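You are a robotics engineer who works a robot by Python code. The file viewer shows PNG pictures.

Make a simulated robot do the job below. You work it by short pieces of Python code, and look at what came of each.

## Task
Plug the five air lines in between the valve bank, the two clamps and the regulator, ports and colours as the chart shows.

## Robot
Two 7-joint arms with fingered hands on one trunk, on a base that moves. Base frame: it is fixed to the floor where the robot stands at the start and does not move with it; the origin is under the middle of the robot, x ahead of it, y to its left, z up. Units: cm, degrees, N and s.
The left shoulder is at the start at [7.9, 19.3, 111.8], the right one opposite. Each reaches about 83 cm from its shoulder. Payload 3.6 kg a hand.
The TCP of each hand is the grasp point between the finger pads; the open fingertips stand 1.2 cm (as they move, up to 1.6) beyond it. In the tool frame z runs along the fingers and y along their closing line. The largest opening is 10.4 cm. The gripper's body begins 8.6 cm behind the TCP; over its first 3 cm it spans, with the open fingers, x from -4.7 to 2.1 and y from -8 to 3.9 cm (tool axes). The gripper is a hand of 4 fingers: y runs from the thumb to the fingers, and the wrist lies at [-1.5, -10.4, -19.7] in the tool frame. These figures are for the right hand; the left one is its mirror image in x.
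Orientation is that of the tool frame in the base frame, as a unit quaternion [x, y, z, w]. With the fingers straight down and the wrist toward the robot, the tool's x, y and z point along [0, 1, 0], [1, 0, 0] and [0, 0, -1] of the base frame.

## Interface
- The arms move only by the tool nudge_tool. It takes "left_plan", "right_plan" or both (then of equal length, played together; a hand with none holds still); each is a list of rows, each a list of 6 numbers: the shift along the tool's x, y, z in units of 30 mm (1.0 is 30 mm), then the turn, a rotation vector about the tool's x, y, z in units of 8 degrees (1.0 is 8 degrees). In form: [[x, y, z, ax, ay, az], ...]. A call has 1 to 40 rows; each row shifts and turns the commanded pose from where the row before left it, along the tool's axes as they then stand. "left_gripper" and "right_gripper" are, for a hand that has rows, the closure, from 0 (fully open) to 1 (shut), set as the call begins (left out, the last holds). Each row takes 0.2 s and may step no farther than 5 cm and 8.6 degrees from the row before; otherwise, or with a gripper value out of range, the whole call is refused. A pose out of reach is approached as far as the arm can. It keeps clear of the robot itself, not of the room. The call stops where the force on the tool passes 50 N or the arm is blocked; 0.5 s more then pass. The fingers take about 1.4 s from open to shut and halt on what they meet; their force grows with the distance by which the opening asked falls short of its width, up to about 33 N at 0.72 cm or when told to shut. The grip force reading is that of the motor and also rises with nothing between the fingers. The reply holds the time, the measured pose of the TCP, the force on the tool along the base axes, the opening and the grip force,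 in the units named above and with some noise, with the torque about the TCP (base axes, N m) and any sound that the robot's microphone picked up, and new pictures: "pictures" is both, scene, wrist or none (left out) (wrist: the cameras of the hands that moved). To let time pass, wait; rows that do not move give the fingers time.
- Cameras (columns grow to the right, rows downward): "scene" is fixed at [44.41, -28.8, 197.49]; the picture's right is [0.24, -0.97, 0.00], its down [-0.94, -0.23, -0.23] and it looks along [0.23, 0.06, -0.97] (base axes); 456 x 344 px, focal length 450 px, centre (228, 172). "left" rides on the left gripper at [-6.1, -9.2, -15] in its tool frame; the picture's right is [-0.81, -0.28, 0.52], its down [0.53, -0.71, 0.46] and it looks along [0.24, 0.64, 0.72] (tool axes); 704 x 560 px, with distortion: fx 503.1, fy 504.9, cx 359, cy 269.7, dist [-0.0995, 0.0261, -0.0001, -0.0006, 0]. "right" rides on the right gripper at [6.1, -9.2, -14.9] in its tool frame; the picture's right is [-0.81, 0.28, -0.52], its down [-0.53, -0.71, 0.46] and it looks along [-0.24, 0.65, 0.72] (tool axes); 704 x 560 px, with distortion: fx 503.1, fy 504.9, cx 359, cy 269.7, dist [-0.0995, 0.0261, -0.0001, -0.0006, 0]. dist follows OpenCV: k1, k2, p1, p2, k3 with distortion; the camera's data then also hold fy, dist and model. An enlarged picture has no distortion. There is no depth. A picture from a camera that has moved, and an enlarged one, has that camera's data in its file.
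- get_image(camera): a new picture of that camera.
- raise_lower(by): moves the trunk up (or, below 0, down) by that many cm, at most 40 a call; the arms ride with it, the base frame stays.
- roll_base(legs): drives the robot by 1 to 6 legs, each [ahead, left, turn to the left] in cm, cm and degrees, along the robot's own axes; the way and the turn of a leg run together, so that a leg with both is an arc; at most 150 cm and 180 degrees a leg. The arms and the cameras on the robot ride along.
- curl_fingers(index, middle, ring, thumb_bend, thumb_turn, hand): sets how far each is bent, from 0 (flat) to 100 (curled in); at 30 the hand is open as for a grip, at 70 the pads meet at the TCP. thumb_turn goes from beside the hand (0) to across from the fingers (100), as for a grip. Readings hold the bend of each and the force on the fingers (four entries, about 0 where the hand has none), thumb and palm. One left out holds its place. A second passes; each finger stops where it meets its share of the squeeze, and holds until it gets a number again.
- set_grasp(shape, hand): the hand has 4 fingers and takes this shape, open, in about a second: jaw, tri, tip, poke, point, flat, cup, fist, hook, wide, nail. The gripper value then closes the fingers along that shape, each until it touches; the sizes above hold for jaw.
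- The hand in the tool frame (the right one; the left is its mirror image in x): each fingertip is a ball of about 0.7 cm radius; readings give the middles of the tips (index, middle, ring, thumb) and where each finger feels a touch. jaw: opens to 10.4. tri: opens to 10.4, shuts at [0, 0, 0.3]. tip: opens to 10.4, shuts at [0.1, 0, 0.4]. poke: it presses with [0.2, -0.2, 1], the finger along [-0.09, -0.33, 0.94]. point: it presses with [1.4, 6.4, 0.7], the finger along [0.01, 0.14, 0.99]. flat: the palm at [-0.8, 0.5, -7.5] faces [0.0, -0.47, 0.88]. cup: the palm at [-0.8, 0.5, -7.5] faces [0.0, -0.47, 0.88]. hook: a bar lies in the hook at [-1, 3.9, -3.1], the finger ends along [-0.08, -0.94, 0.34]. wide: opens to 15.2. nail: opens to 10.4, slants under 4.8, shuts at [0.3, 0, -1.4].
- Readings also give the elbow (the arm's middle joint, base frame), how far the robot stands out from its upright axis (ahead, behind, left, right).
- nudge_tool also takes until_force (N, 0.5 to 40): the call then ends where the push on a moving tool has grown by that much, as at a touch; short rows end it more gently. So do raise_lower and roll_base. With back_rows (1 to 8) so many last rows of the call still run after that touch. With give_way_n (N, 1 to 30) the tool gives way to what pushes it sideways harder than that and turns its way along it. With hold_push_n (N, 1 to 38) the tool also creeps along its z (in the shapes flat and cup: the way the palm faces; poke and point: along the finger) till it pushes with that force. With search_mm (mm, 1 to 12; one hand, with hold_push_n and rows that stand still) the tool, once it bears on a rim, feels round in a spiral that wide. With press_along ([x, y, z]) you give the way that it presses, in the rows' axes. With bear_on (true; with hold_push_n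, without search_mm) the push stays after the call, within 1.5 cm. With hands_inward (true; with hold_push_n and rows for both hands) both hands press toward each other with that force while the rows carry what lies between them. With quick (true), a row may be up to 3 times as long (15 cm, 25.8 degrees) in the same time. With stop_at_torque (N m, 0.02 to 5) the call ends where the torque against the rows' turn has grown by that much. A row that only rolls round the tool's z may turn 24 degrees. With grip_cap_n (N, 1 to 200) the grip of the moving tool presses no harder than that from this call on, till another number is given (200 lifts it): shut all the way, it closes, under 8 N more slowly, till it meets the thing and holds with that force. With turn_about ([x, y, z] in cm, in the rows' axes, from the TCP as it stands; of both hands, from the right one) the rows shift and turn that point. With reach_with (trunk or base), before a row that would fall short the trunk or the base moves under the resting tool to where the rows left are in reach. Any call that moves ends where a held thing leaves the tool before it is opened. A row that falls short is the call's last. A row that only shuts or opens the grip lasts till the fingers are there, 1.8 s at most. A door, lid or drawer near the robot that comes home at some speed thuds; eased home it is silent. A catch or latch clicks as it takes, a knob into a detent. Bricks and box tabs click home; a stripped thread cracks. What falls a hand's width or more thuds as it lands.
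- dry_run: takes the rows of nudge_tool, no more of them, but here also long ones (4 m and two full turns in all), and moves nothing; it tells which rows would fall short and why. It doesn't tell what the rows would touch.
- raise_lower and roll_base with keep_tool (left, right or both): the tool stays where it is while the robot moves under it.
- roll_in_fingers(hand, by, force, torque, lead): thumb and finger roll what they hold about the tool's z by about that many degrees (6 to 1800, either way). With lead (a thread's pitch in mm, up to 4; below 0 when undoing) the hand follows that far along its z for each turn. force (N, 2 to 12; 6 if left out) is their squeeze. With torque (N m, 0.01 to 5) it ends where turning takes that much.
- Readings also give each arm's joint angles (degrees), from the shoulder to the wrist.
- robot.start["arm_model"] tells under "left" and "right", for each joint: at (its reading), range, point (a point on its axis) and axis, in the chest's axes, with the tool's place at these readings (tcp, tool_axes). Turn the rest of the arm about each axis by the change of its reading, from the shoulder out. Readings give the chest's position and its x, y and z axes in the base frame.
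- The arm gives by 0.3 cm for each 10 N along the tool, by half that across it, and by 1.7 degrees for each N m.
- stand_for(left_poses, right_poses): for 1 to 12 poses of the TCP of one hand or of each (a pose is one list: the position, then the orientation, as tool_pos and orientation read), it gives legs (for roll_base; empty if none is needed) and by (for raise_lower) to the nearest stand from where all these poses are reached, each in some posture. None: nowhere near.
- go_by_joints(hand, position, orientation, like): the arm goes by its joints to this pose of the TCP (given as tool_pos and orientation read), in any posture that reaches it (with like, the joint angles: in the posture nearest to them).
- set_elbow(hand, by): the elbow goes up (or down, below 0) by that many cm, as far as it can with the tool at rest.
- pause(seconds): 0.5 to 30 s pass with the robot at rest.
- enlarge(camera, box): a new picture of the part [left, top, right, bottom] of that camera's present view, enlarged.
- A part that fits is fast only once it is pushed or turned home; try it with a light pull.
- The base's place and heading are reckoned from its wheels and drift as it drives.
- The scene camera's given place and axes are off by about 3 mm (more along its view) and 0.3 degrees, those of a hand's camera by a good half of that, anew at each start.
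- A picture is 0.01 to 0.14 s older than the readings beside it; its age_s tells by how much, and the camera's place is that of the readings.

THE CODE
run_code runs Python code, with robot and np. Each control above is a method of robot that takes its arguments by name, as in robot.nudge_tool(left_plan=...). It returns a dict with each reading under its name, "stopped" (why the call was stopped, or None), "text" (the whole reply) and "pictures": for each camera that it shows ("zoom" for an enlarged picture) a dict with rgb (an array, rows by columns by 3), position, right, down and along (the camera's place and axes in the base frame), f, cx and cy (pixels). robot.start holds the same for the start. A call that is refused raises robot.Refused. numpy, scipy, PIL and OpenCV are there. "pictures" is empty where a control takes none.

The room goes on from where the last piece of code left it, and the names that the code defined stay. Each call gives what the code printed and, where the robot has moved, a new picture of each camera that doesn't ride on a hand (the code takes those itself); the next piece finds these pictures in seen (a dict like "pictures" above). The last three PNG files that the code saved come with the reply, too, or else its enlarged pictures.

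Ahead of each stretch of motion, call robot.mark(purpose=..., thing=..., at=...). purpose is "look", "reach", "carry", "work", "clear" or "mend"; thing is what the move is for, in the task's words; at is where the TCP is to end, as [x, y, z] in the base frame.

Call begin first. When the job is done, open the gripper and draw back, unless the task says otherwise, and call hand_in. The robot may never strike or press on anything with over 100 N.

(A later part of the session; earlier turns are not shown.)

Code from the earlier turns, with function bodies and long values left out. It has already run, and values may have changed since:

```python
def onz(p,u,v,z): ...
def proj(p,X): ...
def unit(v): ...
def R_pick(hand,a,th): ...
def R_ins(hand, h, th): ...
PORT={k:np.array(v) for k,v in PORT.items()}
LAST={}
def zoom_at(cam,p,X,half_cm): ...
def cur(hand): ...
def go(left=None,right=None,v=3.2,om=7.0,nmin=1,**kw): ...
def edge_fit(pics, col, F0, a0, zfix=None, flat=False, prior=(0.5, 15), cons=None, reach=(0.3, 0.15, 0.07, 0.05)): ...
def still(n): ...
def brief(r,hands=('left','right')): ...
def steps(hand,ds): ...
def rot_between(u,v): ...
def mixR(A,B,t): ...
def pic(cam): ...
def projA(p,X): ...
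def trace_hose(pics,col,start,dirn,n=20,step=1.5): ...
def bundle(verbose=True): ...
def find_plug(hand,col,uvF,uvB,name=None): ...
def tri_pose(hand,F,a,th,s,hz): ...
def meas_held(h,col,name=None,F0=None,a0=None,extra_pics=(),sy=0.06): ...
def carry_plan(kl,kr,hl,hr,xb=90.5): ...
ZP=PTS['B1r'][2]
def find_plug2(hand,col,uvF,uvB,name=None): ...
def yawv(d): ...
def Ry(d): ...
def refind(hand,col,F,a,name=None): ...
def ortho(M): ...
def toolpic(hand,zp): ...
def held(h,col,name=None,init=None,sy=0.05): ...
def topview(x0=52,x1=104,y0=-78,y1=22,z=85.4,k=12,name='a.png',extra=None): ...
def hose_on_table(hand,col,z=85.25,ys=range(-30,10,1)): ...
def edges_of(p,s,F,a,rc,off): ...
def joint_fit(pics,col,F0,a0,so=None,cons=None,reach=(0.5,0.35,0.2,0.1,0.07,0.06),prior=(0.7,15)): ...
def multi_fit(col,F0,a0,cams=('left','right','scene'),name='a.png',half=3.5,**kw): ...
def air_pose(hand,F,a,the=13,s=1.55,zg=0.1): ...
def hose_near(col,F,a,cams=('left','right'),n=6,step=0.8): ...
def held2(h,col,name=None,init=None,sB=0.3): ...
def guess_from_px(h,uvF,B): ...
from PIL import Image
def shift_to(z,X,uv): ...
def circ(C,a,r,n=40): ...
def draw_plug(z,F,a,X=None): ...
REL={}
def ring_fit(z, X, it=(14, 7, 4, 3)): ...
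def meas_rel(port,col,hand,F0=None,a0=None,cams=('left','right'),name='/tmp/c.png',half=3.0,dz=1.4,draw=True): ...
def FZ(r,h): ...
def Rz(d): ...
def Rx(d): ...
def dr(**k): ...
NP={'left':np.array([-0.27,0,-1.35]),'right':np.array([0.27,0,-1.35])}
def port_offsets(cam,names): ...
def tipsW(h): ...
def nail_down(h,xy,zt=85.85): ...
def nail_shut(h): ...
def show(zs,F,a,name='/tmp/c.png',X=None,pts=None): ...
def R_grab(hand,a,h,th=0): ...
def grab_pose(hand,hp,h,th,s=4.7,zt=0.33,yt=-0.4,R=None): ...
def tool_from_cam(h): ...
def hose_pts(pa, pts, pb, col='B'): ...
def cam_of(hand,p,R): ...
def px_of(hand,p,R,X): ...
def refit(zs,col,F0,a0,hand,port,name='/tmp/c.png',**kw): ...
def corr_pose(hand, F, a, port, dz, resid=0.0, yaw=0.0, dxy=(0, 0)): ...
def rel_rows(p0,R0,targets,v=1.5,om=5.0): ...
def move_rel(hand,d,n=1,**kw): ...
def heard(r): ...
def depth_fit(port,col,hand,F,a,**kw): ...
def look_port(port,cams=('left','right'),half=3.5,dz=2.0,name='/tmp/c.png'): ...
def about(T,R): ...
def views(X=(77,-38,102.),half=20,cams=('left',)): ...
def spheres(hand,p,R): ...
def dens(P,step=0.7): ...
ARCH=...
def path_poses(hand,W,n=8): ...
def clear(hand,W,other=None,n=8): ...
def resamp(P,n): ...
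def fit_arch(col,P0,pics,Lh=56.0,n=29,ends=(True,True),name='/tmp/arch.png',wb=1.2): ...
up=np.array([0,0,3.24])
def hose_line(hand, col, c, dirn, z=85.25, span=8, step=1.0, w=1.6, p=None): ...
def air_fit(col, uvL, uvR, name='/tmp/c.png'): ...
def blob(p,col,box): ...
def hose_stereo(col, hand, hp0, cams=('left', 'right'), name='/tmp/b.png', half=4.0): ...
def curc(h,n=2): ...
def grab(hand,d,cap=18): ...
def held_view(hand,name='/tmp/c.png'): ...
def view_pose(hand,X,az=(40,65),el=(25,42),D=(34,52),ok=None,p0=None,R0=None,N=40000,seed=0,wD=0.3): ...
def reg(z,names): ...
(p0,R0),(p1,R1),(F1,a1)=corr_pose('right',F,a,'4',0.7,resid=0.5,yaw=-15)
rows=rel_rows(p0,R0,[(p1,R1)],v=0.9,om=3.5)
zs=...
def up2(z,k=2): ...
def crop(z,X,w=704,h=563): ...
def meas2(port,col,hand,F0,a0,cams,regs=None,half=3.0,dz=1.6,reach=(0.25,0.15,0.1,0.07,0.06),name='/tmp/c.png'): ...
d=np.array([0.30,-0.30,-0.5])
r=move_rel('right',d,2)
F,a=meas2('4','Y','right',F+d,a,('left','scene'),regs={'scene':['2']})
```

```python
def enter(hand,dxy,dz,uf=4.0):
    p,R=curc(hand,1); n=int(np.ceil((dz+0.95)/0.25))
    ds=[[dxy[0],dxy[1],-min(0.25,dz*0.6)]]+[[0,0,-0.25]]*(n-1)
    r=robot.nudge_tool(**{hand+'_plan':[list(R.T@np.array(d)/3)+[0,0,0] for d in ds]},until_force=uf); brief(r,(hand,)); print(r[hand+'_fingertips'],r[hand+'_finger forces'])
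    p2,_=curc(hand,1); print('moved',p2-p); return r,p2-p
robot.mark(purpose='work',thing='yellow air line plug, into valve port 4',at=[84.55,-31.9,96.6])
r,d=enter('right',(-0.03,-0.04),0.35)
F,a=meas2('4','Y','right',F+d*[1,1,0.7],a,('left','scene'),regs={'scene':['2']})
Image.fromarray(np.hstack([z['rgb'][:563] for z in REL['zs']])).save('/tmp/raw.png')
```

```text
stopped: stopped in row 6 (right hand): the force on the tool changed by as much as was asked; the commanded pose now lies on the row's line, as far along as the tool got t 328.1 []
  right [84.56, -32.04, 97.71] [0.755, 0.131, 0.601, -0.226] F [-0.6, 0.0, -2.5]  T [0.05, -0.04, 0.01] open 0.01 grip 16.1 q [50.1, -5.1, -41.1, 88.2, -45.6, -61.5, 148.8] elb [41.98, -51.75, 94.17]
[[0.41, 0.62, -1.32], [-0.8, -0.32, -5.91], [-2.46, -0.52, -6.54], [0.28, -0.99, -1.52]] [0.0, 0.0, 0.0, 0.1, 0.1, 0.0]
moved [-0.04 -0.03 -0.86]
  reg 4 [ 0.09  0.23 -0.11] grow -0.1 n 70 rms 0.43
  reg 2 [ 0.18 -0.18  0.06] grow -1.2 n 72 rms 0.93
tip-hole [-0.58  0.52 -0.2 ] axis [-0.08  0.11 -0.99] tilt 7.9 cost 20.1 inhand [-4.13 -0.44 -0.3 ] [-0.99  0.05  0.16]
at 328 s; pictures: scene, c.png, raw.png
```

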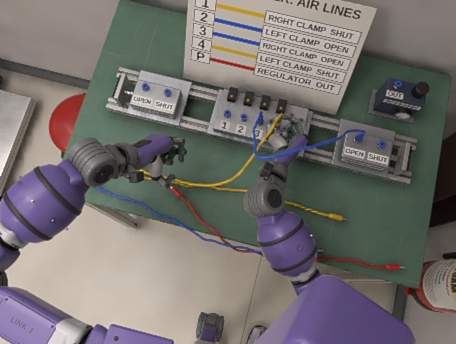

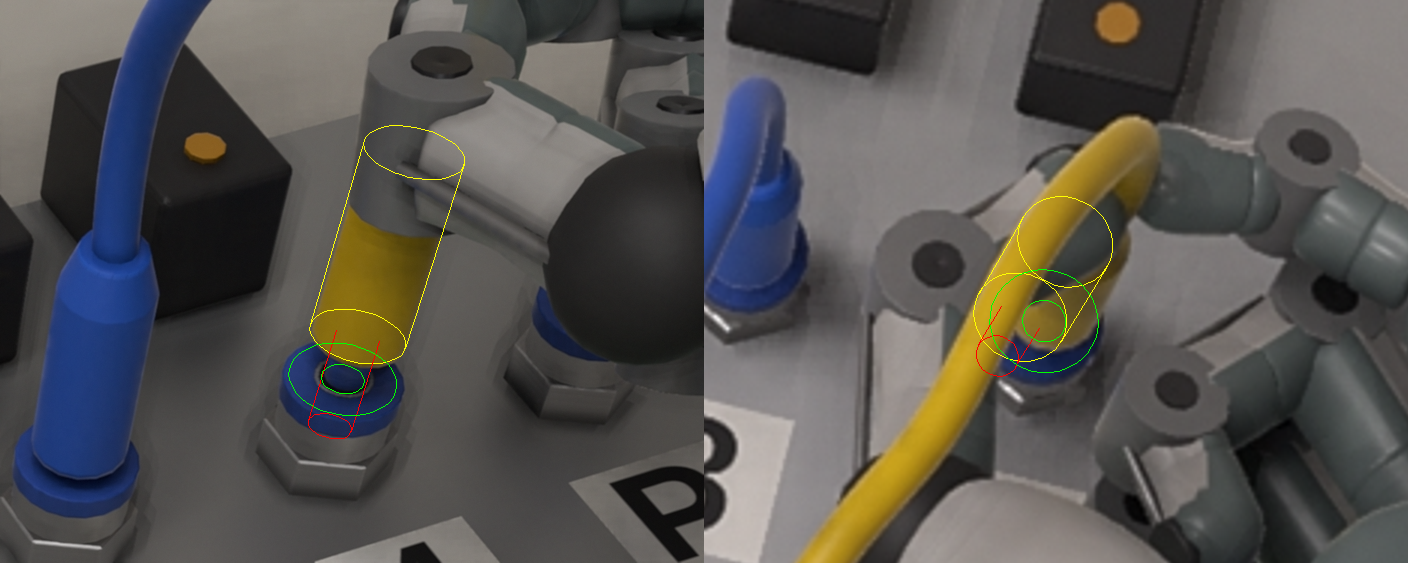

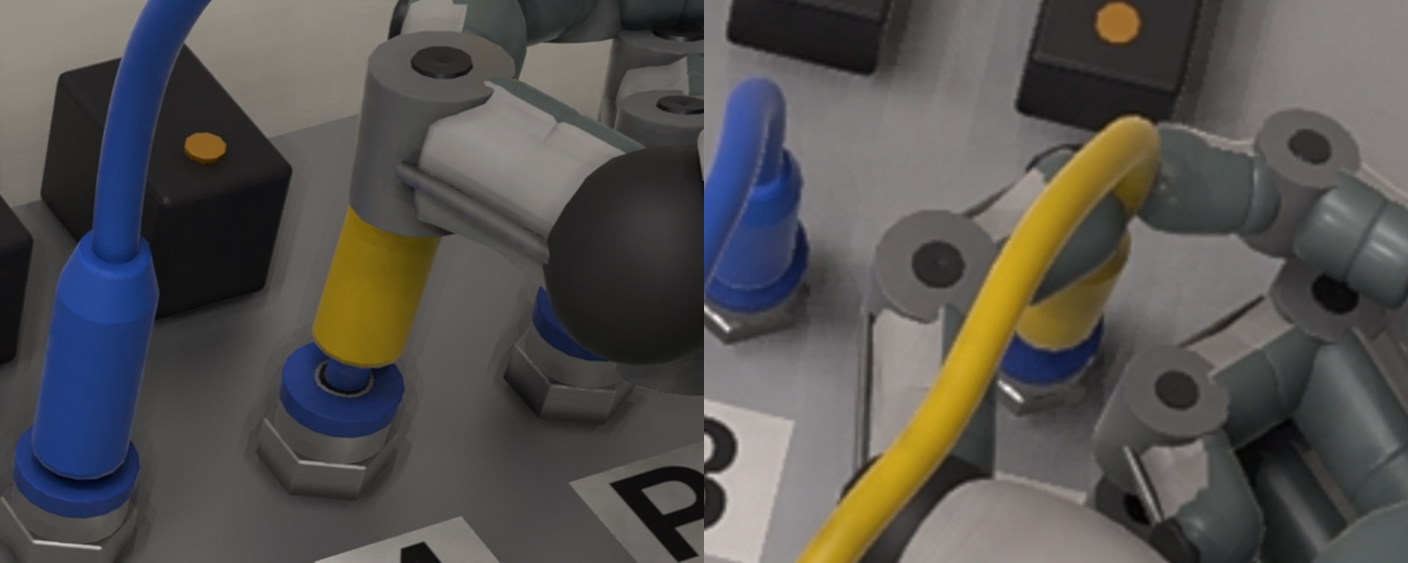

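```python
def push(hand,dist,step=0.25,uf=16,lat=(0,0)):
    p,R=curc(hand,1); n=max(1,int(round(dist/step)))
    row=list(R.T@np.array([lat[0]/n,lat[1]/n,-dist/n])/3)+[0,0,0]
    r=robot.nudge_tool(**{hand+'_plan':[row]*n+still(2)},until_force=uf); brief(r,(hand,)); print(r[hand+'_fingertips'],r[hand+'_finger forces']); return r
r=push('right',1.25)
zs=look_port('4',cams=('left','scene'),half=3.5,dz=2.2)
```

```text
stopped: None t 329.8 []
  right [84.39, -31.95, 97.13] [0.753, 0.132, 0.604, -0.225] F [0.0, -0.4, 10.0] [0.24, -0.12, 9.78] T [0.0, 0.11, 0.03] open 0.08 grip 20.1 q [53.4, -1.1, -47.1, 87.4, -43.0, -64.5, 154.8] elb [43.41, -53.69, 94.62]
[[0.44, 0.54, -1.4], [-0.76, -0.18, -5.87], [-2.45, -0.36, -6.59], [0.31, -1.0, -1.54]] [0.1, 0.1, 0.1, 0.0, 0.0, 0.1]
at 330 s; pictures: scene, c.png
```

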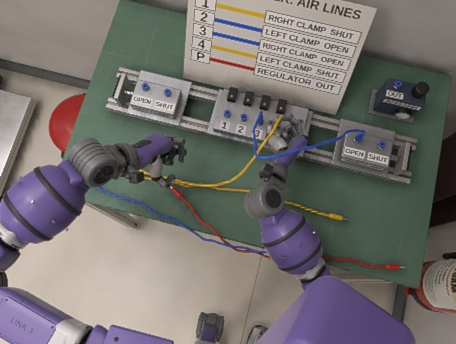

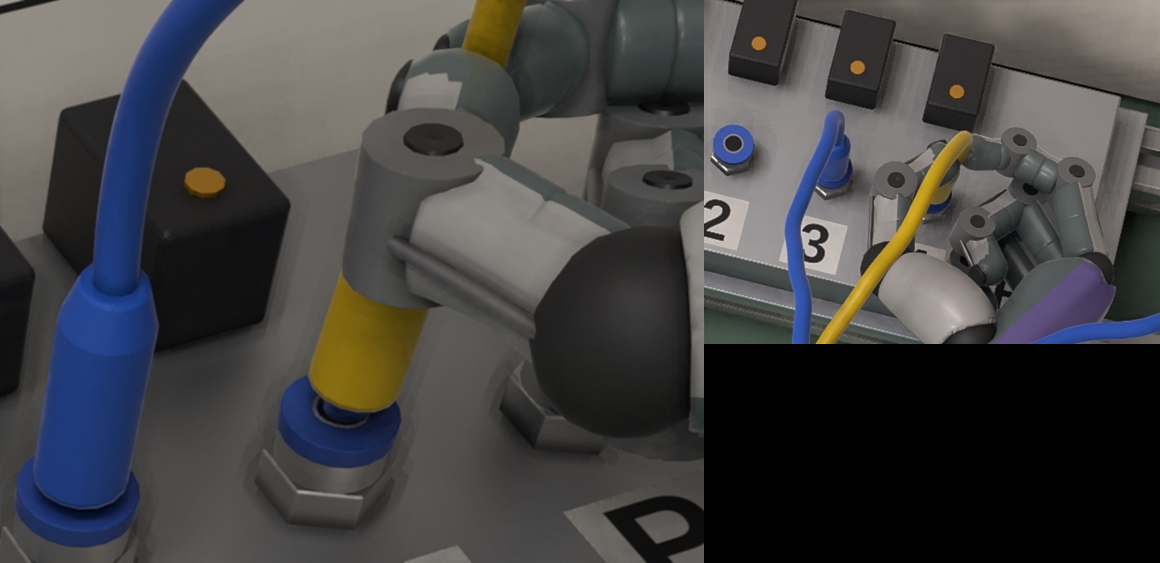

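```python
for k in range(3):
    r=push('right',0.5,uf=10)
    if heard(r) or FZ(r,'right')[2]>17 or r['stopped']: break
zs=look_port('4',cams=('left','scene'),half=3.5,dz=2.2)
```

```text
stopped: None t 330.8 []
  right [84.47, -31.99, 96.94] [0.751, 0.133, 0.605, -0.226] F [0.5, -0.5, 14.3] [-0.36, 0.03, 14.76] T [-0.08, 0.14, 0.01] open 0.13 grip 19.9 q [53.2, -1.1, -47.1, 87.0, -43.5, -64.0, 155.3] elb [43.13, -53.69, 94.51]
[[0.44, 0.54, -1.4], [-0.76, -0.18, -5.87], [-2.45, -0.36, -6.59], [0.31, -1.0, -1.54]] [0.0, 0.0, 0.1, 0.1, 0.0, 0.0]
stopped: None t 331.8 ['heard: snap']
  right [84.53, -31.96, 96.5] [0.751, 0.133, 0.605, -0.226] F [0.0, -0.8, 16.9] [0.2, 0.1, 15.42] T [-0.06, 0.19, -0.04] open 0.13 grip 19.4 q [53.0, -1.1, -47.1, 86.3, -44.0, -63.5, 155.9] elb [43.35, -53.55, 94.4]
[[0.44, 0.54, -1.4], [-0.76, -0.18, -5.87], [-2.45, -0.36, -6.59], [0.31, -1.0, -1.54]] [0.1, 0.1, 0.1, 0.1, 0.1, 0.0]
at 332 s; pictures: scene, c.png
```

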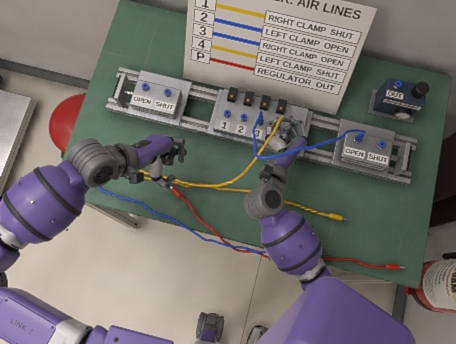

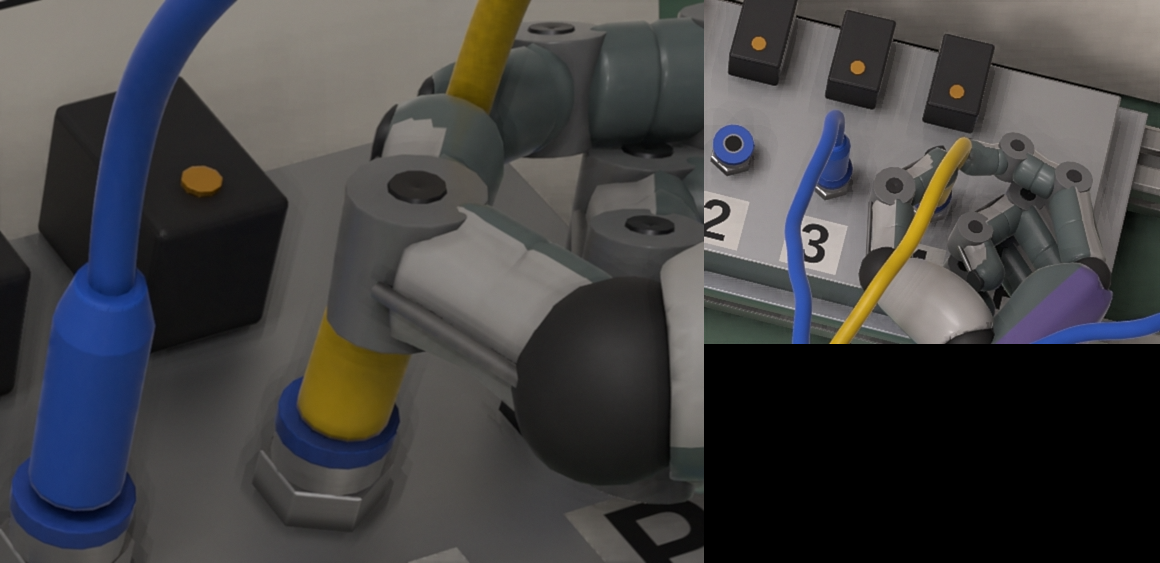

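```python
def pull(hand,fz,want=5.0):
    p,R=curc(hand,1); dist=(fz+want)*0.08
    r=robot.nudge_tool(**{hand+'_plan':[list(R.T@np.array([0,0,dist/3])/3)+[0,0,0]]*3+still(2)}); brief(r,(hand,)); return r
robot.mark(purpose='work',thing='yellow air line plug in port 4, light pull to check',at=[84.5,-31.95,96.9])
r=pull('right',15.4)
pL=pic('left'); z4=zoom_at('left',pL,PORT['4']+[0,0,1.5],3); z3=zoom_at('left',pL,PORT['3']+[0,0,1.5],3)
z4=reg(z4,['4']); z3=reg(z3,['3']); dn=np.array([0,0,-1.])
ims=[draw_plug(z4,PORT['4'],dn),draw_plug(z3,PORT['3'],dn),Image.fromarray(z4['rgb']),Image.fromarray(z3['rgb'])]
W=Image.new('RGB',(1408,1126))
for i,im in enumerate(ims): W.paste(im,(704*(i%2),563*(i//2)))
W.save('/tmp/c.png')
```

```text
stopped: None t 333.3 []
  right [84.56, -31.95, 97.1] [0.754, 0.131, 0.602, -0.225] F [-1.0, 0.4, -5.5] [-0.39, 0.89, -4.41] T [-0.02, -0.12, -0.01] open 0.02 grip 20.2 q [53.8, -1.0, -47.4, 87.6, -42.6, -65.2, 154.6] elb [43.6, -53.62, 94.8]
  reg 4 [ 0.03  0.17 -0.12] grow -0.0 n 63 rms 0.31
  reg 3 [ 0.02  0.17 -0.11] grow 0.1 n 65 rms 0.42
at 333 s; pictures: scene, c.png
```

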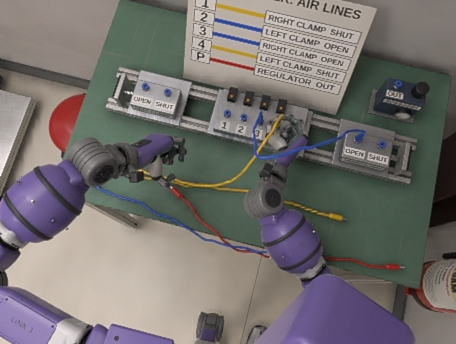

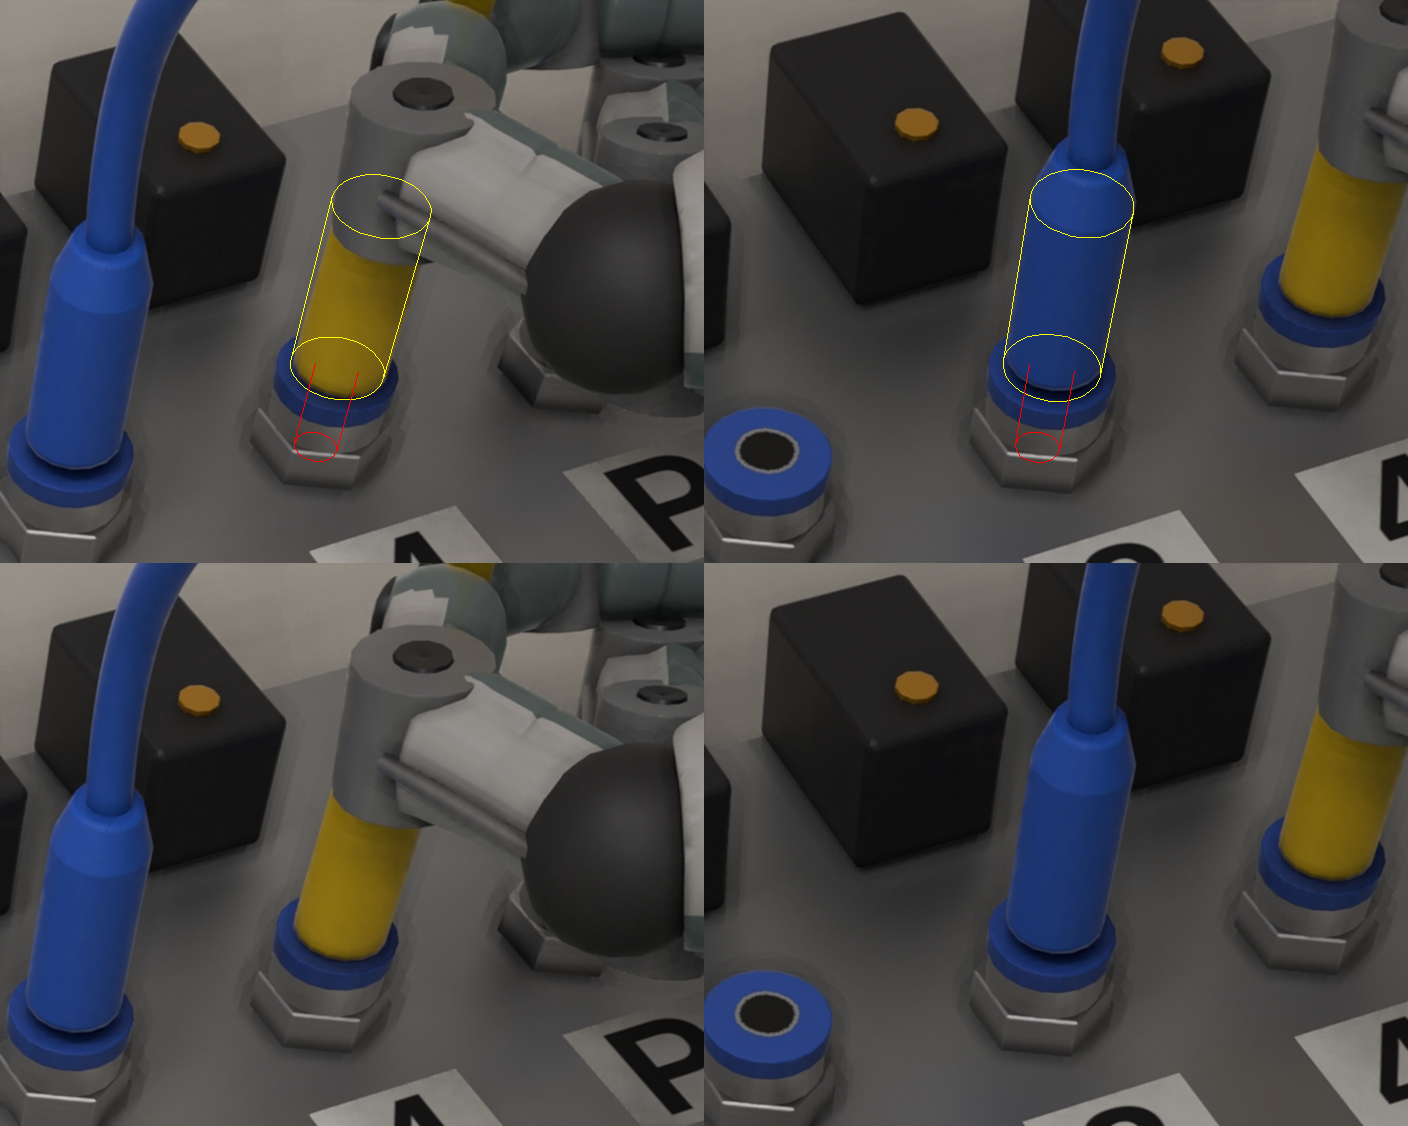

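```python
pS=pic('scene'); zS=zoom_at('scene',pS,np.array([75,-32,100.]),24); pL=pic('left')
g=[PORT['3']+up]+list(ARCH['B1'][6:-6:4])+[PORT['RO']+up]
P=fit_arch('B',g,[zS,pL]); ARCH['B1']=dens(np.vstack([PORT['3'],P,PORT['RO']])); print(P[6:18:2])
g=[PORT['4']+up,(83,-31.5,101),(78,-28.5,104),(72,-25,99),(67,-20,90),(65,-13,85.4),(65,-5,85.3),(65,2,85.3)]
P=fit_arch('Y',g,[zS,pL],ends=(True,False),name='/tmp/arch2.png'); ARCH['Y2']=dens(np.vstack([PORT['4'],P])); print(P[::3])
pr,Rr=cur('right')
R1=R_ins('right',48,2); W0=[(pr-4.5*Rr[:,2]+[0,0,-0.2],Rr),(np.array([72,-42,97.5]),R1)]
V=view_pose('right',PORT['LS'],az=(60,72),el=(30,42),D=(46,66),ok=lambda P:(P[:,0]<63)&(P[:,2]>102),p0=np.array([62,-45,105.]),R0=R_pick('right',np.array([0.5,-0.87,0]),-40))
```

```text
[[ 76.86 -26.76 104.99]
 [ 73.57 -27.15 107.24]
 [ 70.39 -28.36 109.25]
 [ 69.54 -31.57 111.16]
 [ 71.07 -35.11 112.05]
 [ 73.27 -38.44 111.8 ]]
[[ 83.53 -31.84  95.91]
 [ 81.79 -31.4  101.52]
 [ 76.77 -30.18 104.03]
 [ 71.57 -28.25 101.88]
 [ 68.25 -26.13  97.46]
 [ 65.08 -22.07  94.91]
 [ 63.48 -17.02  97.22]
 [ 62.36 -12.11 100.32]
 [ 62.09  -6.3  101.38]
 [ 63.56  -0.51 101.26]]
25.7 [ 62.86 -41.42 107.71] [-0.4   0.56 -0.72] [ 61.  30.  61. 249.  83.]
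27.4 [ 61.43 -43.4  109.16] [-0.44  0.58 -0.68] [ 61.  30.  63. 246.  74.]
27.8 [ 62.71 -41.32 110.86] [-0.4   0.59 -0.7 ] [ 61.  31.  63. 297. 132.]
27.8 [ 62.61 -45.63 108.88] [-0.31  0.53 -0.79] [ 60.  31.  63. 141.  72.]
27.9 [ 62.67 -42.28 110.02] [-0.41  0.59 -0.7 ] [ 61.  31.  63. 249. 101.]
at 333 s; pictures: arch.png, arch2.png
```

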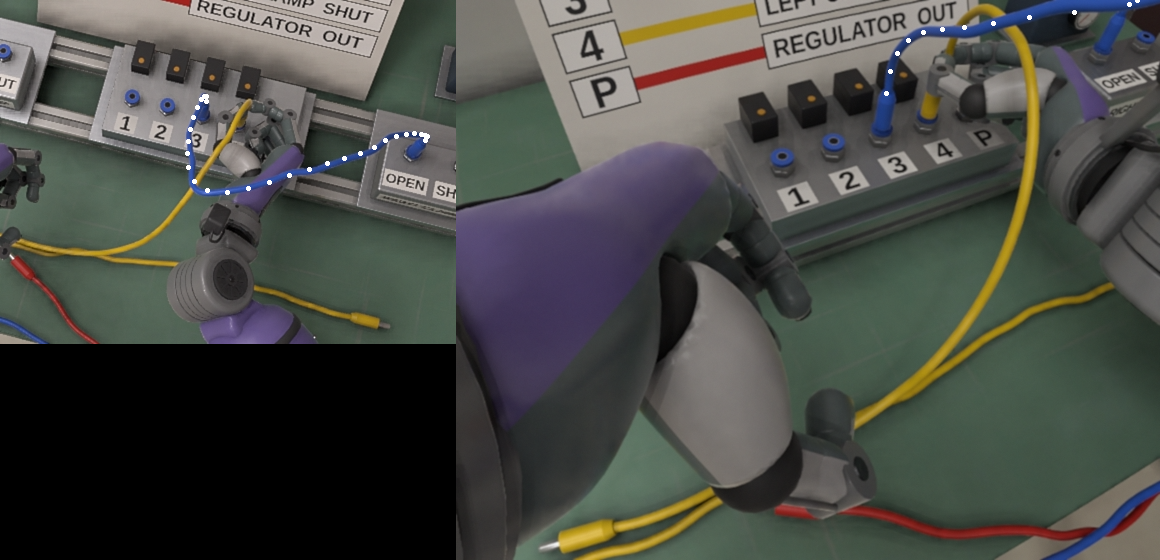

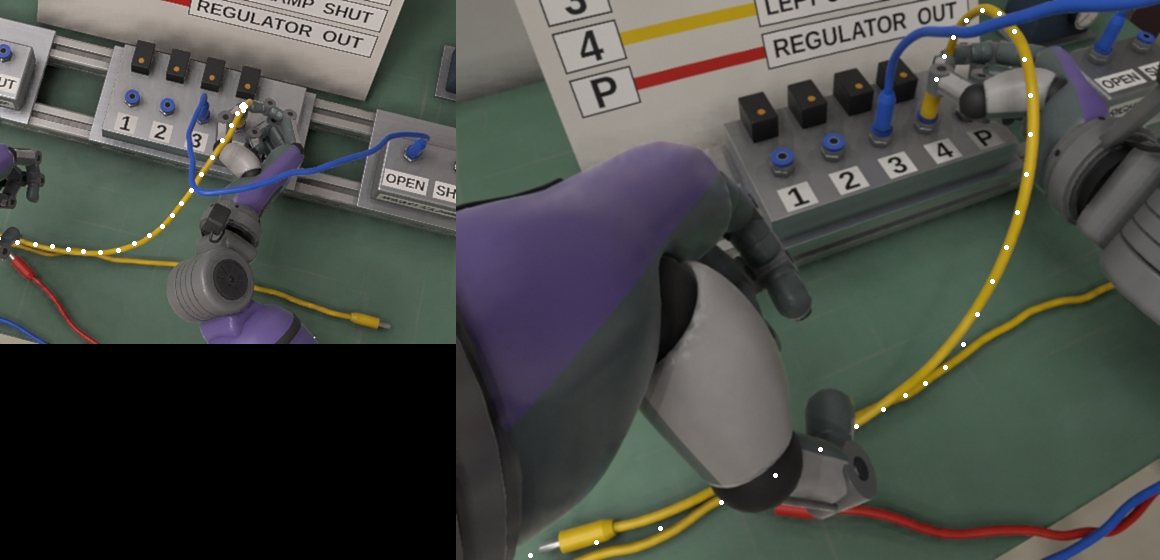

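```python
ARCH['Y2']=dens([PORT['4'],PORT['4']+up,(81.8,-31.4,101.5),(76.8,-30.2,104),(71.6,-28.2,101.9),(68.2,-25.5,96.5),(65.5,-21,90),(64.5,-15,86),(65,-8,85.3)])
pv,Rv=V[0]; pv=pv+[0,-1.5,1.5]
print(px_of('right',pv,Rv,PORT['LS']))
W=W0+[(np.array([64.,-47,100.5]),mixR(R1,Rv,0.3)),(np.array([61.5,-45,106]),mixR(R1,Rv,0.75)),(pv,Rv)]
clear('right',W); 
C=[clear('right',W[:1],n=2)]
ok=dr(right=W)
```

```text
(array([245.16,  90.76]), np.float64(61.35243686081541), np.float64(30.62966590478657), np.float64(62.467908732624515))
CLEAR right {'B1': (1.4, 'cam', 0.12, [70.0, -30.0, 111.0]), 'Y2': (-0.4, 'thumbtip', 0.38, [83.0, -32.0, 98.0]), 'left': (13.1, 'wrist', 0.12, [66.0, -14.0, 102.0])}
CLEAR right {'B1': (2.4, 'cam', 0.5, [70.0, -31.0, 111.0]), 'Y2': (-0.1, 'thumbtip', 0.5, [83.0, -32.0, 98.0]), 'left': (14.2, 'wrist', 0.5, [66.0, -14.0, 102.0])}
DRY: every row is in reach
at 333 s; pictures: scene
```

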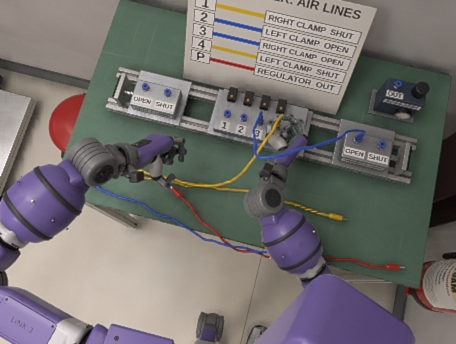

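```python
robot.mark(purpose='clear',thing='yellow air line at valve port 4',at=list(map(float,pv)))
r=robot.nudge_tool(right_plan=still(1),right_gripper=0.82); print(r['right_opening'])
r=go(right=W[:2],v=1.6,om=4,until_force=4)
if not r['stopped']:
    r=go(right=W[2:]); 
pL=pic('left'); pR=pic('right'); Image.fromarray(pL['rgb']).save('/tmp/d_L.png'); Image.fromarray(pR['rgb']).save('/tmp/d_R.png'); topview()
```

```text
2.01
stopped: None t 341.9 []
  right [71.99, -42.04, 97.55] [0.658, 0.293, 0.633, -0.285] F [-0.4, -0.4, -1.0]  T [0.0, -0.01, -0.01] open 1.95 grip 0.1 q [25.7, 26.5, -35.3, 120.6, -42.9, -35.8, 151.1] elb [29.78, -68.54, 92.34]
   right err [-0.01 -0.04  0.05] 0.35 rows 14
stopped: None t 345.4 []
  right [62.85, -42.95, 109.26] [0.528, 0.764, 0.13, -0.347] F [0.2, 0.3, -0.4]  T [-0.04, -0.03, 0.03] open 1.95 grip 0.1 q [99.4, 59.0, -65.8, 119.8, 100.5, -57.9, 50.3] elb [44.13, -81.75, 117.62]
   right err [-0.01 -0.03  0.05] 0.59 rows 15
at 345 s; pictures: scene, d_L.png, d_R.png, a.png
```

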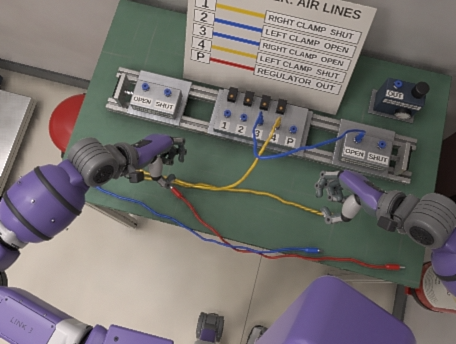

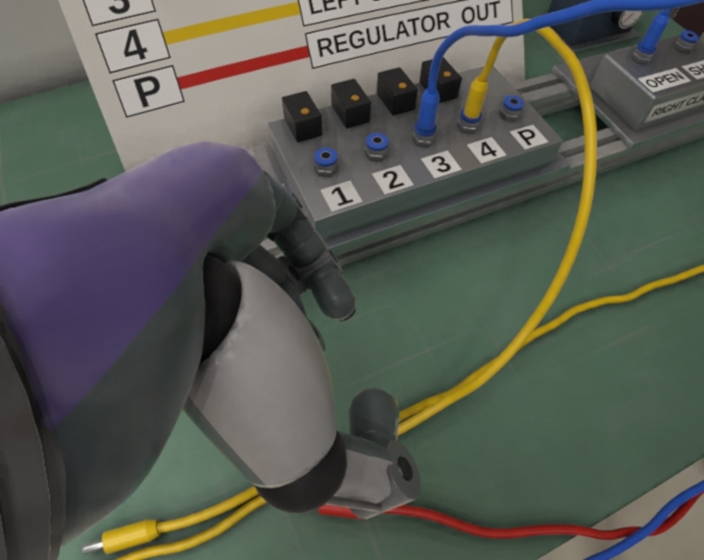

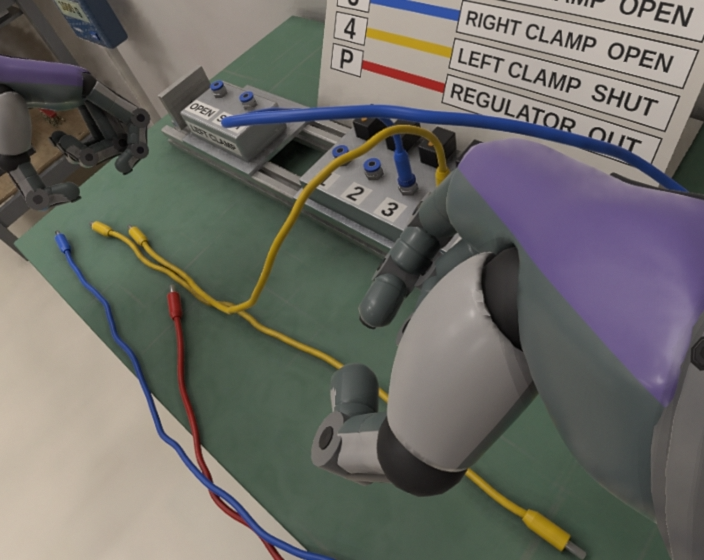

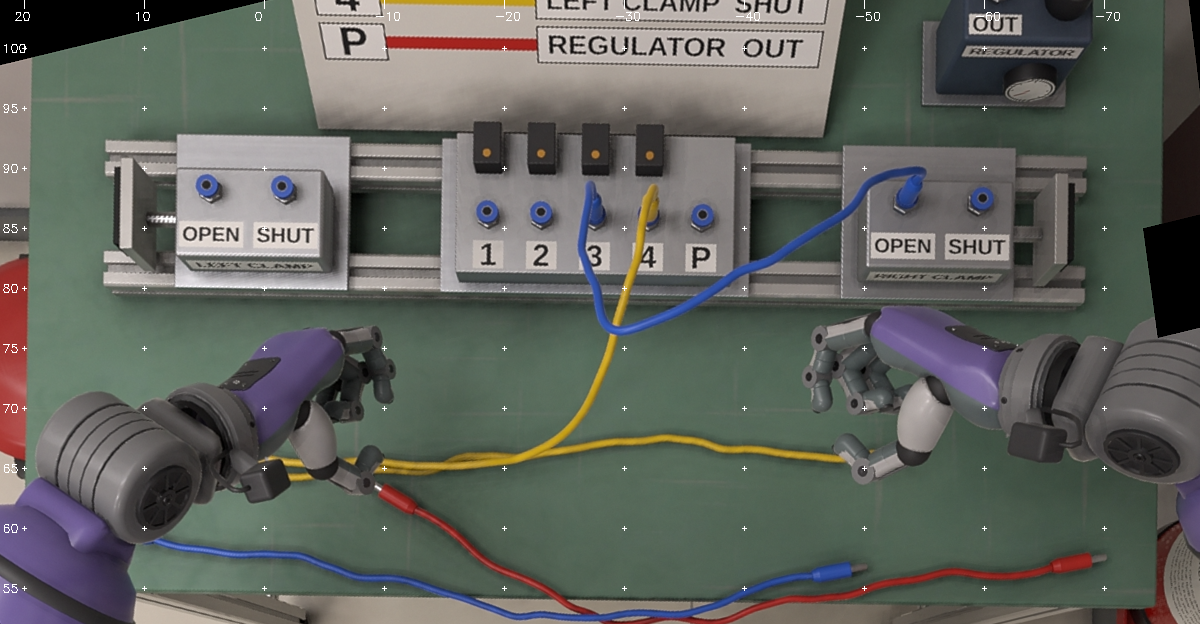

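```python
def table_plug(col,cam,uvF,uvB,others=(),name='/tmp/c.png',half=5):
    p=pic(cam); F0=onz(p,*uvF,ZP); B0=onz(p,*uvB,ZP); a0=unit(F0-B0); F0=(F0+B0)/2+1.62*a0
    zs=[zoom_at(c,pic(c),F0-2.8*a0,half) for c in (cam,)+tuple(others)]
    out=edge_fit(zs[:1],col,F0,a0,zfix=ZP,flat=True); F,a=np.array(out[0]),unit(np.array(out[1]))
    print('plug',F,a,'yaw %.0f'%np.degrees(np.arctan2(a[1],a[0]))); show(zs,F,a,name); return F,a,zs
F,a,zs=table_plug('Y','left',(104,542),(157,527),others=('right',),half=6)
pL=pic('left')
for u,v in [(170,524),(190,519),(210,510),(230,501),(250,493)]: print('Y2',onz(pL,u,v,85.35))
for u,v in [(130,556),(160,550),(190,543),(215,531),(235,516),(255,503)]: print('Y1',onz(pL,u,v,85.25))
```

```text
plug [66.26  2.75 85.53] [ 0.13  0.99 -0.  ] yaw 83
Y2 [65.85 -1.11 85.35]
Y2 [65.64 -2.34 85.35]
Y2 [65.65 -3.64 85.35]
Y2 [65.65 -4.96 85.35]
Y2 [65.6  -6.28 85.35]
Y1 [65.07  1.66 85.25]
Y1 [64.68 -0.12 85.25]
Y1 [64.33 -1.92 85.25]
Y1 [64.37 -3.54 85.25]
Y1 [64.7  -4.96 85.25]
Y1 [64.92 -6.36 85.25]
at 345 s; pictures: c.png
```

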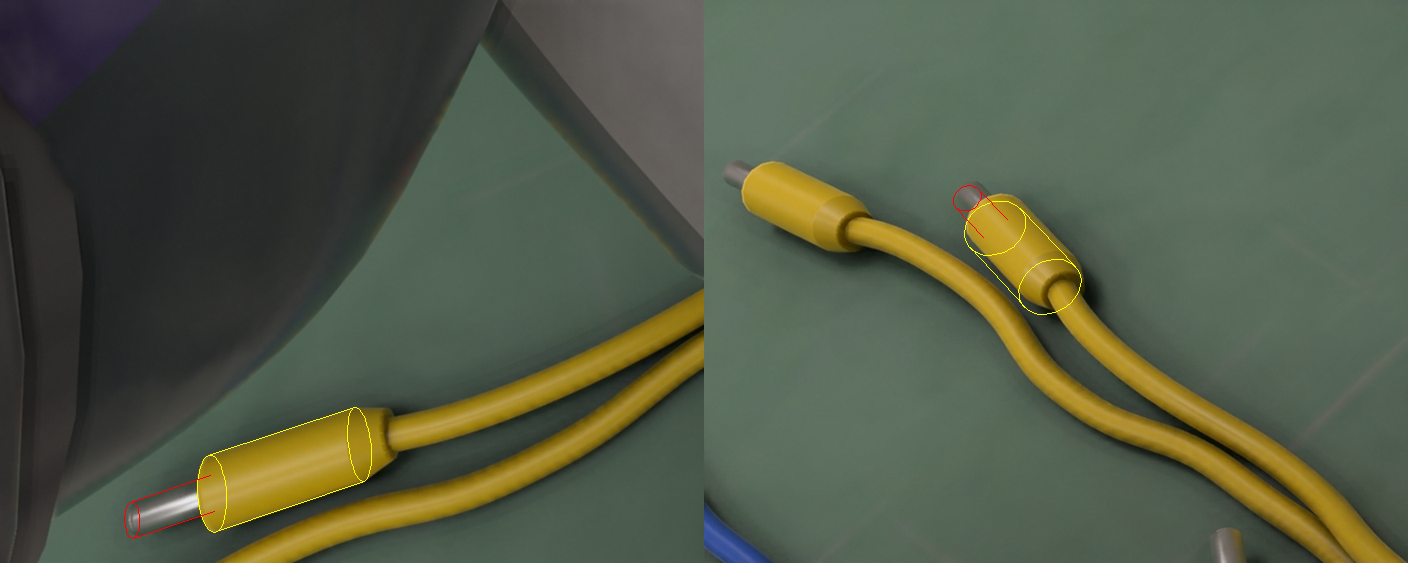

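```python
Rp=R_pick('left',yawv(80),6); print(Rp)
c0=np.array([66.85,0.75,86.42])
def nail_pose(hand,c,R): return np.array(c,float)-R@NP[hand]
pl,Rl=cur('left')
L=[(np.array([65.5,-4,96.]),mixR(Rl,Rp,0.7)),(nail_pose('left',c0+[0,0,2.2],Rp),Rp)]
clear('left',L)
robot.mark(purpose='reach',thing='yellow air line, left plug, to part it from the other yellow hose',at=list(map(float,nail_pose('left',c0,Rp))))
if dr(left=L+[(nail_pose('left',c0,Rp),Rp),(nail_pose('left',c0+[3,-3,0],Rp),Rp)]):
    r=go(left=L,left_gripper=0.7); T=tipsW('left'); print(T[0],T[3])
    pL=pic('left'); Image.fromarray(pL['rgb']).save('/tmp/d_L.png')
    z=zoom_at('right',pic('right'),np.array([66,1,86.5]),6); Image.fromarray(z['rgb']).save('/tmp/d_R.png')
    print(hose_line('left','Y',(65.7,-4,0),[0,1],span=4,z=85.3,p=pL,w=0.7))
```

```text
[[ 0.17  0.98  0.02]
 [ 0.98 -0.17  0.1 ]
 [ 0.1   0.   -0.99]]
CLEAR left {'B1': (14.7, 'idxK', 0.12, [74.0, -27.0, 107.0]), 'Y2': (7.7, 'index', 1.62, [65.0, -9.0, 85.0]), 'right': (28.0, 'index', 0.12, [64.0, -42.0, 109.0])}
DRY: every row is in reach
stopped: None t 348.1 []
  left [66.69, 1.22, 87.39] [0.765, 0.642, 0.04, -0.034] F [0.2, -0.6, 0.0]  T [0.02, 0.02, 0.02] open 3.16 grip 0.1 q [79.7, 85.0, -80.4, 112.0, 49.8, -37.4, 35.1] elb [32.2, 13.02, 118.51]
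   left err [-0.23  0.07  0.08] 0.04 rows 11
[68.9   0.47 88.67] [64.26  1.27 88.79]
[[-4.   65.52 -8.    1.06]
 [-3.   65.52 -7.    1.06]
 [-2.   65.5  -6.    1.02]
 [-1.   65.61 -5.    0.72]
 [ 0.   65.6  -4.    0.74]
 [ 1.   65.65 -3.    0.76]
 [ 2.   65.74 -2.    0.74]
 [ 3.   65.88 -1.    0.74]
 [ 4.   65.87  0.    1.08]]
at 348 s; pictures: scene, d_L.png, d_R.png
```

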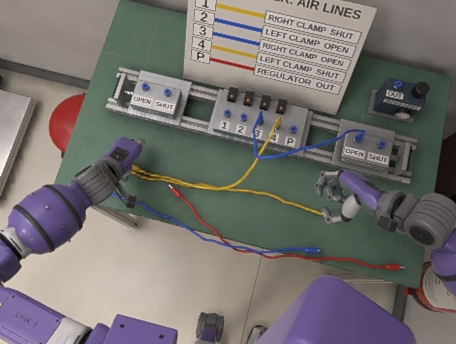

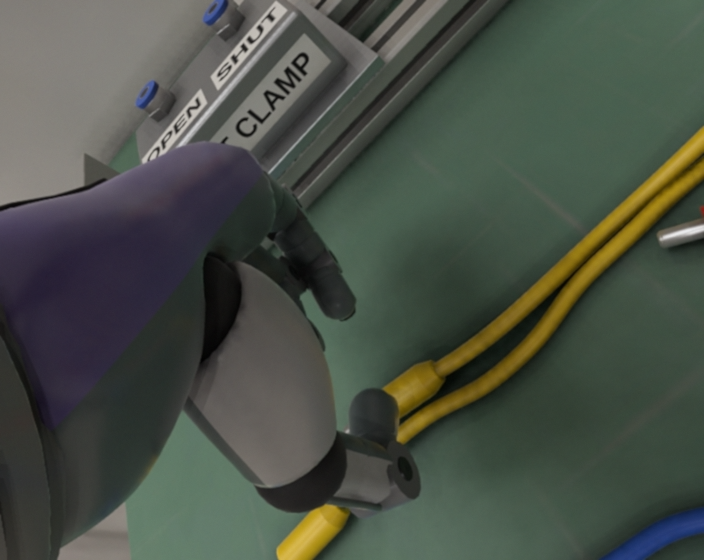

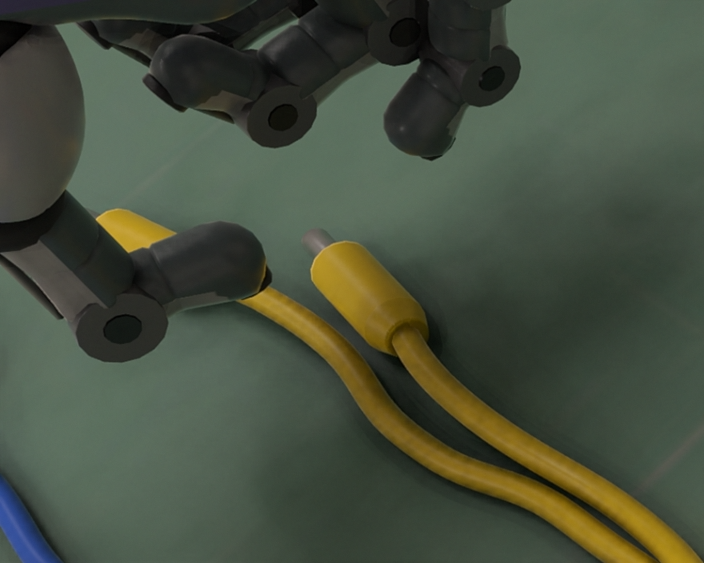

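```python
robot.mark(purpose='work',thing='yellow air line, left plug, sweep it clear of the other yellow hose',at=[69.9,1.0,85.0])
ds=[np.array([0,-0.1,-1.4]),np.array([0.15,-0.1,-0.98])]+[np.array([0.8,-0.05,0])]*4
r=robot.nudge_tool(left_plan=steps('left',ds),until_force=4); brief(r,('left',))
if not r['stopped']:
    robot.mark(purpose='reach',thing='yellow air line, hose just behind its left plug',at=[67.8,-1.5,84.4])
    r=robot.nudge_tool(left_plan=steps('left',[np.array([-1.0,-0.6,0.6]),np.array([-0.8,-1.9,1.2])])); brief(r,('left',))
T=tipsW('left'); print(T[0],T[3])
pL=pic('left'); Image.fromarray(pL['rgb']).save('/tmp/d_L.png')
z=zoom_at('right',pic('right'),np.array([67,0,86.5]),6); Image.fromarray(z['rgb']).save('/tmp/d_R.png')
```

```text
stopped: None t 350.7 []
  left [70.27, 0.86, 85.09] [0.765, 0.642, 0.04, -0.034] F [0.0, -0.3, -0.6]  T [0.02, 0.02, 0.0] open 3.16 grip 0.2 q [79.2, 77.6, -79.9, 103.5, 50.1, -36.9, 33.1] elb [35.09, 11.97, 115.77]
stopped: None t 351.5 []
  left [68.4, -1.7, 86.86] [0.765, 0.642, 0.042, -0.035] F [0.5, -0.7, 0.3]  T [-0.02, 0.05, -0.01] open 3.16 grip 0.0 q [78.8, 79.8, -78.5, 111.9, 45.6, -41.8, 39.6] elb [34.22, 12.64, 116.53]
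[70.61 -2.46 88.14] [65.97 -1.65 88.26]
at 352 s; pictures: scene, d_L.png, d_R.png
```

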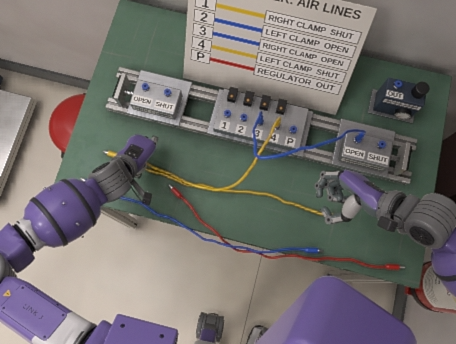

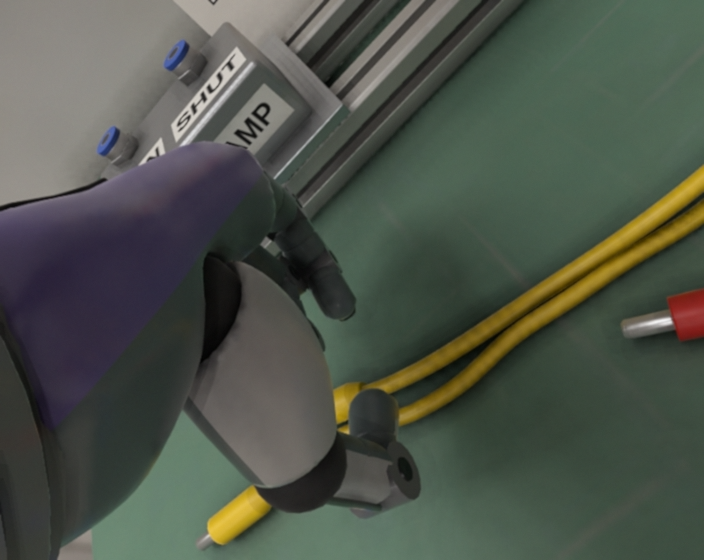

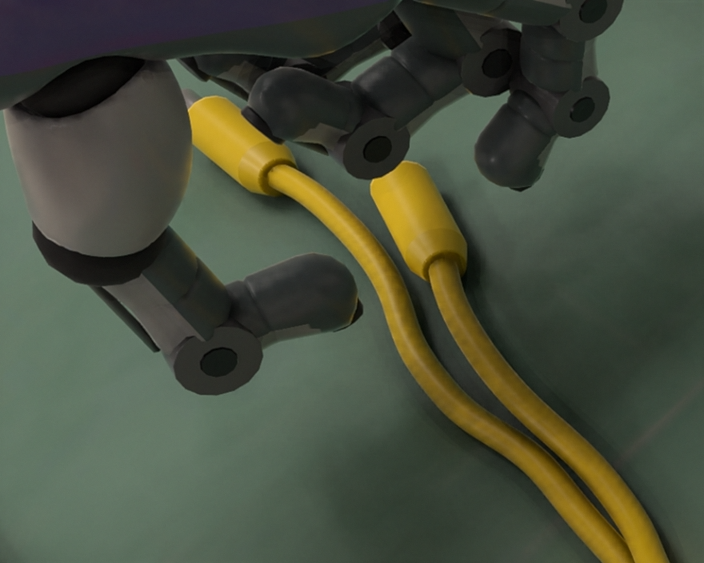

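```python
pR=pic('right')
for nm,pts in [('Y2',[(360,392,85.53),(385,385,85.45),(410,375,85.35),(450,352,85.3),(500,320,85.3),(560,282,85.3)]),('Y1',[(213,535,85.53),(262,497,85.53),(343,431,85.3),(410,412,85.3),(450,393,85.3),(500,348,85.3),(560,303,85.3)])]:
    for u,v,z_ in pts: print(nm,onz(pL,u,v,z_))
```

```text
Y2 [68.64 -0.57 85.53]
Y2 [68.16 -1.58 85.45]
Y2 [67.81 -2.6  85.35]
Y2 [67.43 -4.32 85.3 ]
Y2 [67.03 -6.41 85.3 ]
Y2 [66.55 -8.73 85.3 ]
Y1 [68.28  8.84 85.53]
Y1 [68.07  5.59 85.53]
Y1 [67.99  0.96 85.3 ]
Y1 [66.7  -1.84 85.3 ]
Y1 [66.22 -3.47 85.3 ]
Y1 [66.24 -5.8  85.3 ]
Y1 [65.99 -8.25 85.3 ]
at 352 s; pictures: none, as the robot has not moved
```

```python
pl,Rl=cur('left'); Rq=R_pick('left',yawv(84),6); it=np.array(LAST['left_fingertips'][0])
def idx_at(X,R): return (np.array(X,float)-R@it,R)
L=[idx_at([70.2,6.2,88.2],Rq),idx_at([69.95,7.3,86.0],Rq)]
L2=[idx_at([64.8,6.8,86.0],Rq)]
Rp=R_pick('left',yawv(70),6); hov=nail_pose('left',[68.2,-2.05,88.4],Rp)
L3=[idx_at([65.6,5.8,88.6],Rq),(hov,Rp)]
robot.mark(purpose='work',thing='other yellow air line, draw its left plug aside',at=list(map(float,L2[0][0])))
if dr(left=L+L2+L3):
    r=go(left=L[:1],v=2.6)
    r=go(left=L[1:]+L2,v=1.0,until_force=4)
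    if not r['stopped']:
        robot.mark(purpose='reach',thing='yellow air line, hose just behind its left plug',at=[68.2,-1.8,84.4])
        r=go(left=L3,v=2.6,left_gripper=0.82)
T=tipsW('left'); print(T[0],T[3])
pL=pic('left'); Image.fromarray(pL['rgb']).save('/tmp/d_L.png')
z=zoom_at('right',pic('right'),np.array([67,0,86.5]),7); Image.fromarray(z['rgb']).save('/tmp/d_R.png')
```

```text
DRY: every row is in reach
stopped: None t 353.4 []
  left [67.94, 6.76, 87.0] [0.743, 0.667, 0.038, -0.035] F [-0.4, 0.7, -0.5]  T [-0.03, -0.02, -0.01] open 3.16 grip 0.0 q [77.5, 85.6, -77.8, 102.6, 58.6, -33.3, 26.4] elb [31.73, 13.16, 118.38]
   left err [ 0.   -0.04  0.08] 0.2 rows 7
stopped: None t 357.1 []
  left [62.51, 7.46, 84.48] [0.743, 0.667, 0.038, -0.035] F [-0.5, -0.7, 0.8]  T [0.02, 0.01, 0.01] open 3.17 grip 0.1 q [70.9, 92.3, -80.8, 108.9, 47.3, -25.5, 37.5] elb [28.77, 13.26, 120.29]
   left err [-0.03  0.06 -0.24] 0.2 rows 11
stopped: None t 359.2 []
  left [68.37, -1.62, 87.21] [0.817, 0.574, 0.045, -0.029] F [-1.0, -0.2, -0.1]  T [-0.01, -0.01, -0.01] open 1.84 grip 0.1 q [74.9, 80.8, -73.2, 109.6, 57.1, -36.7, 20.7] elb [33.48, 12.53, 116.98]
   left err [0.03 0.05 0.12] 0.33 rows 8
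[69.76 -2.62 88.51] [66.65 -1.39 88.66]
at 359 s; pictures: scene, d_L.png, d_R.png
```

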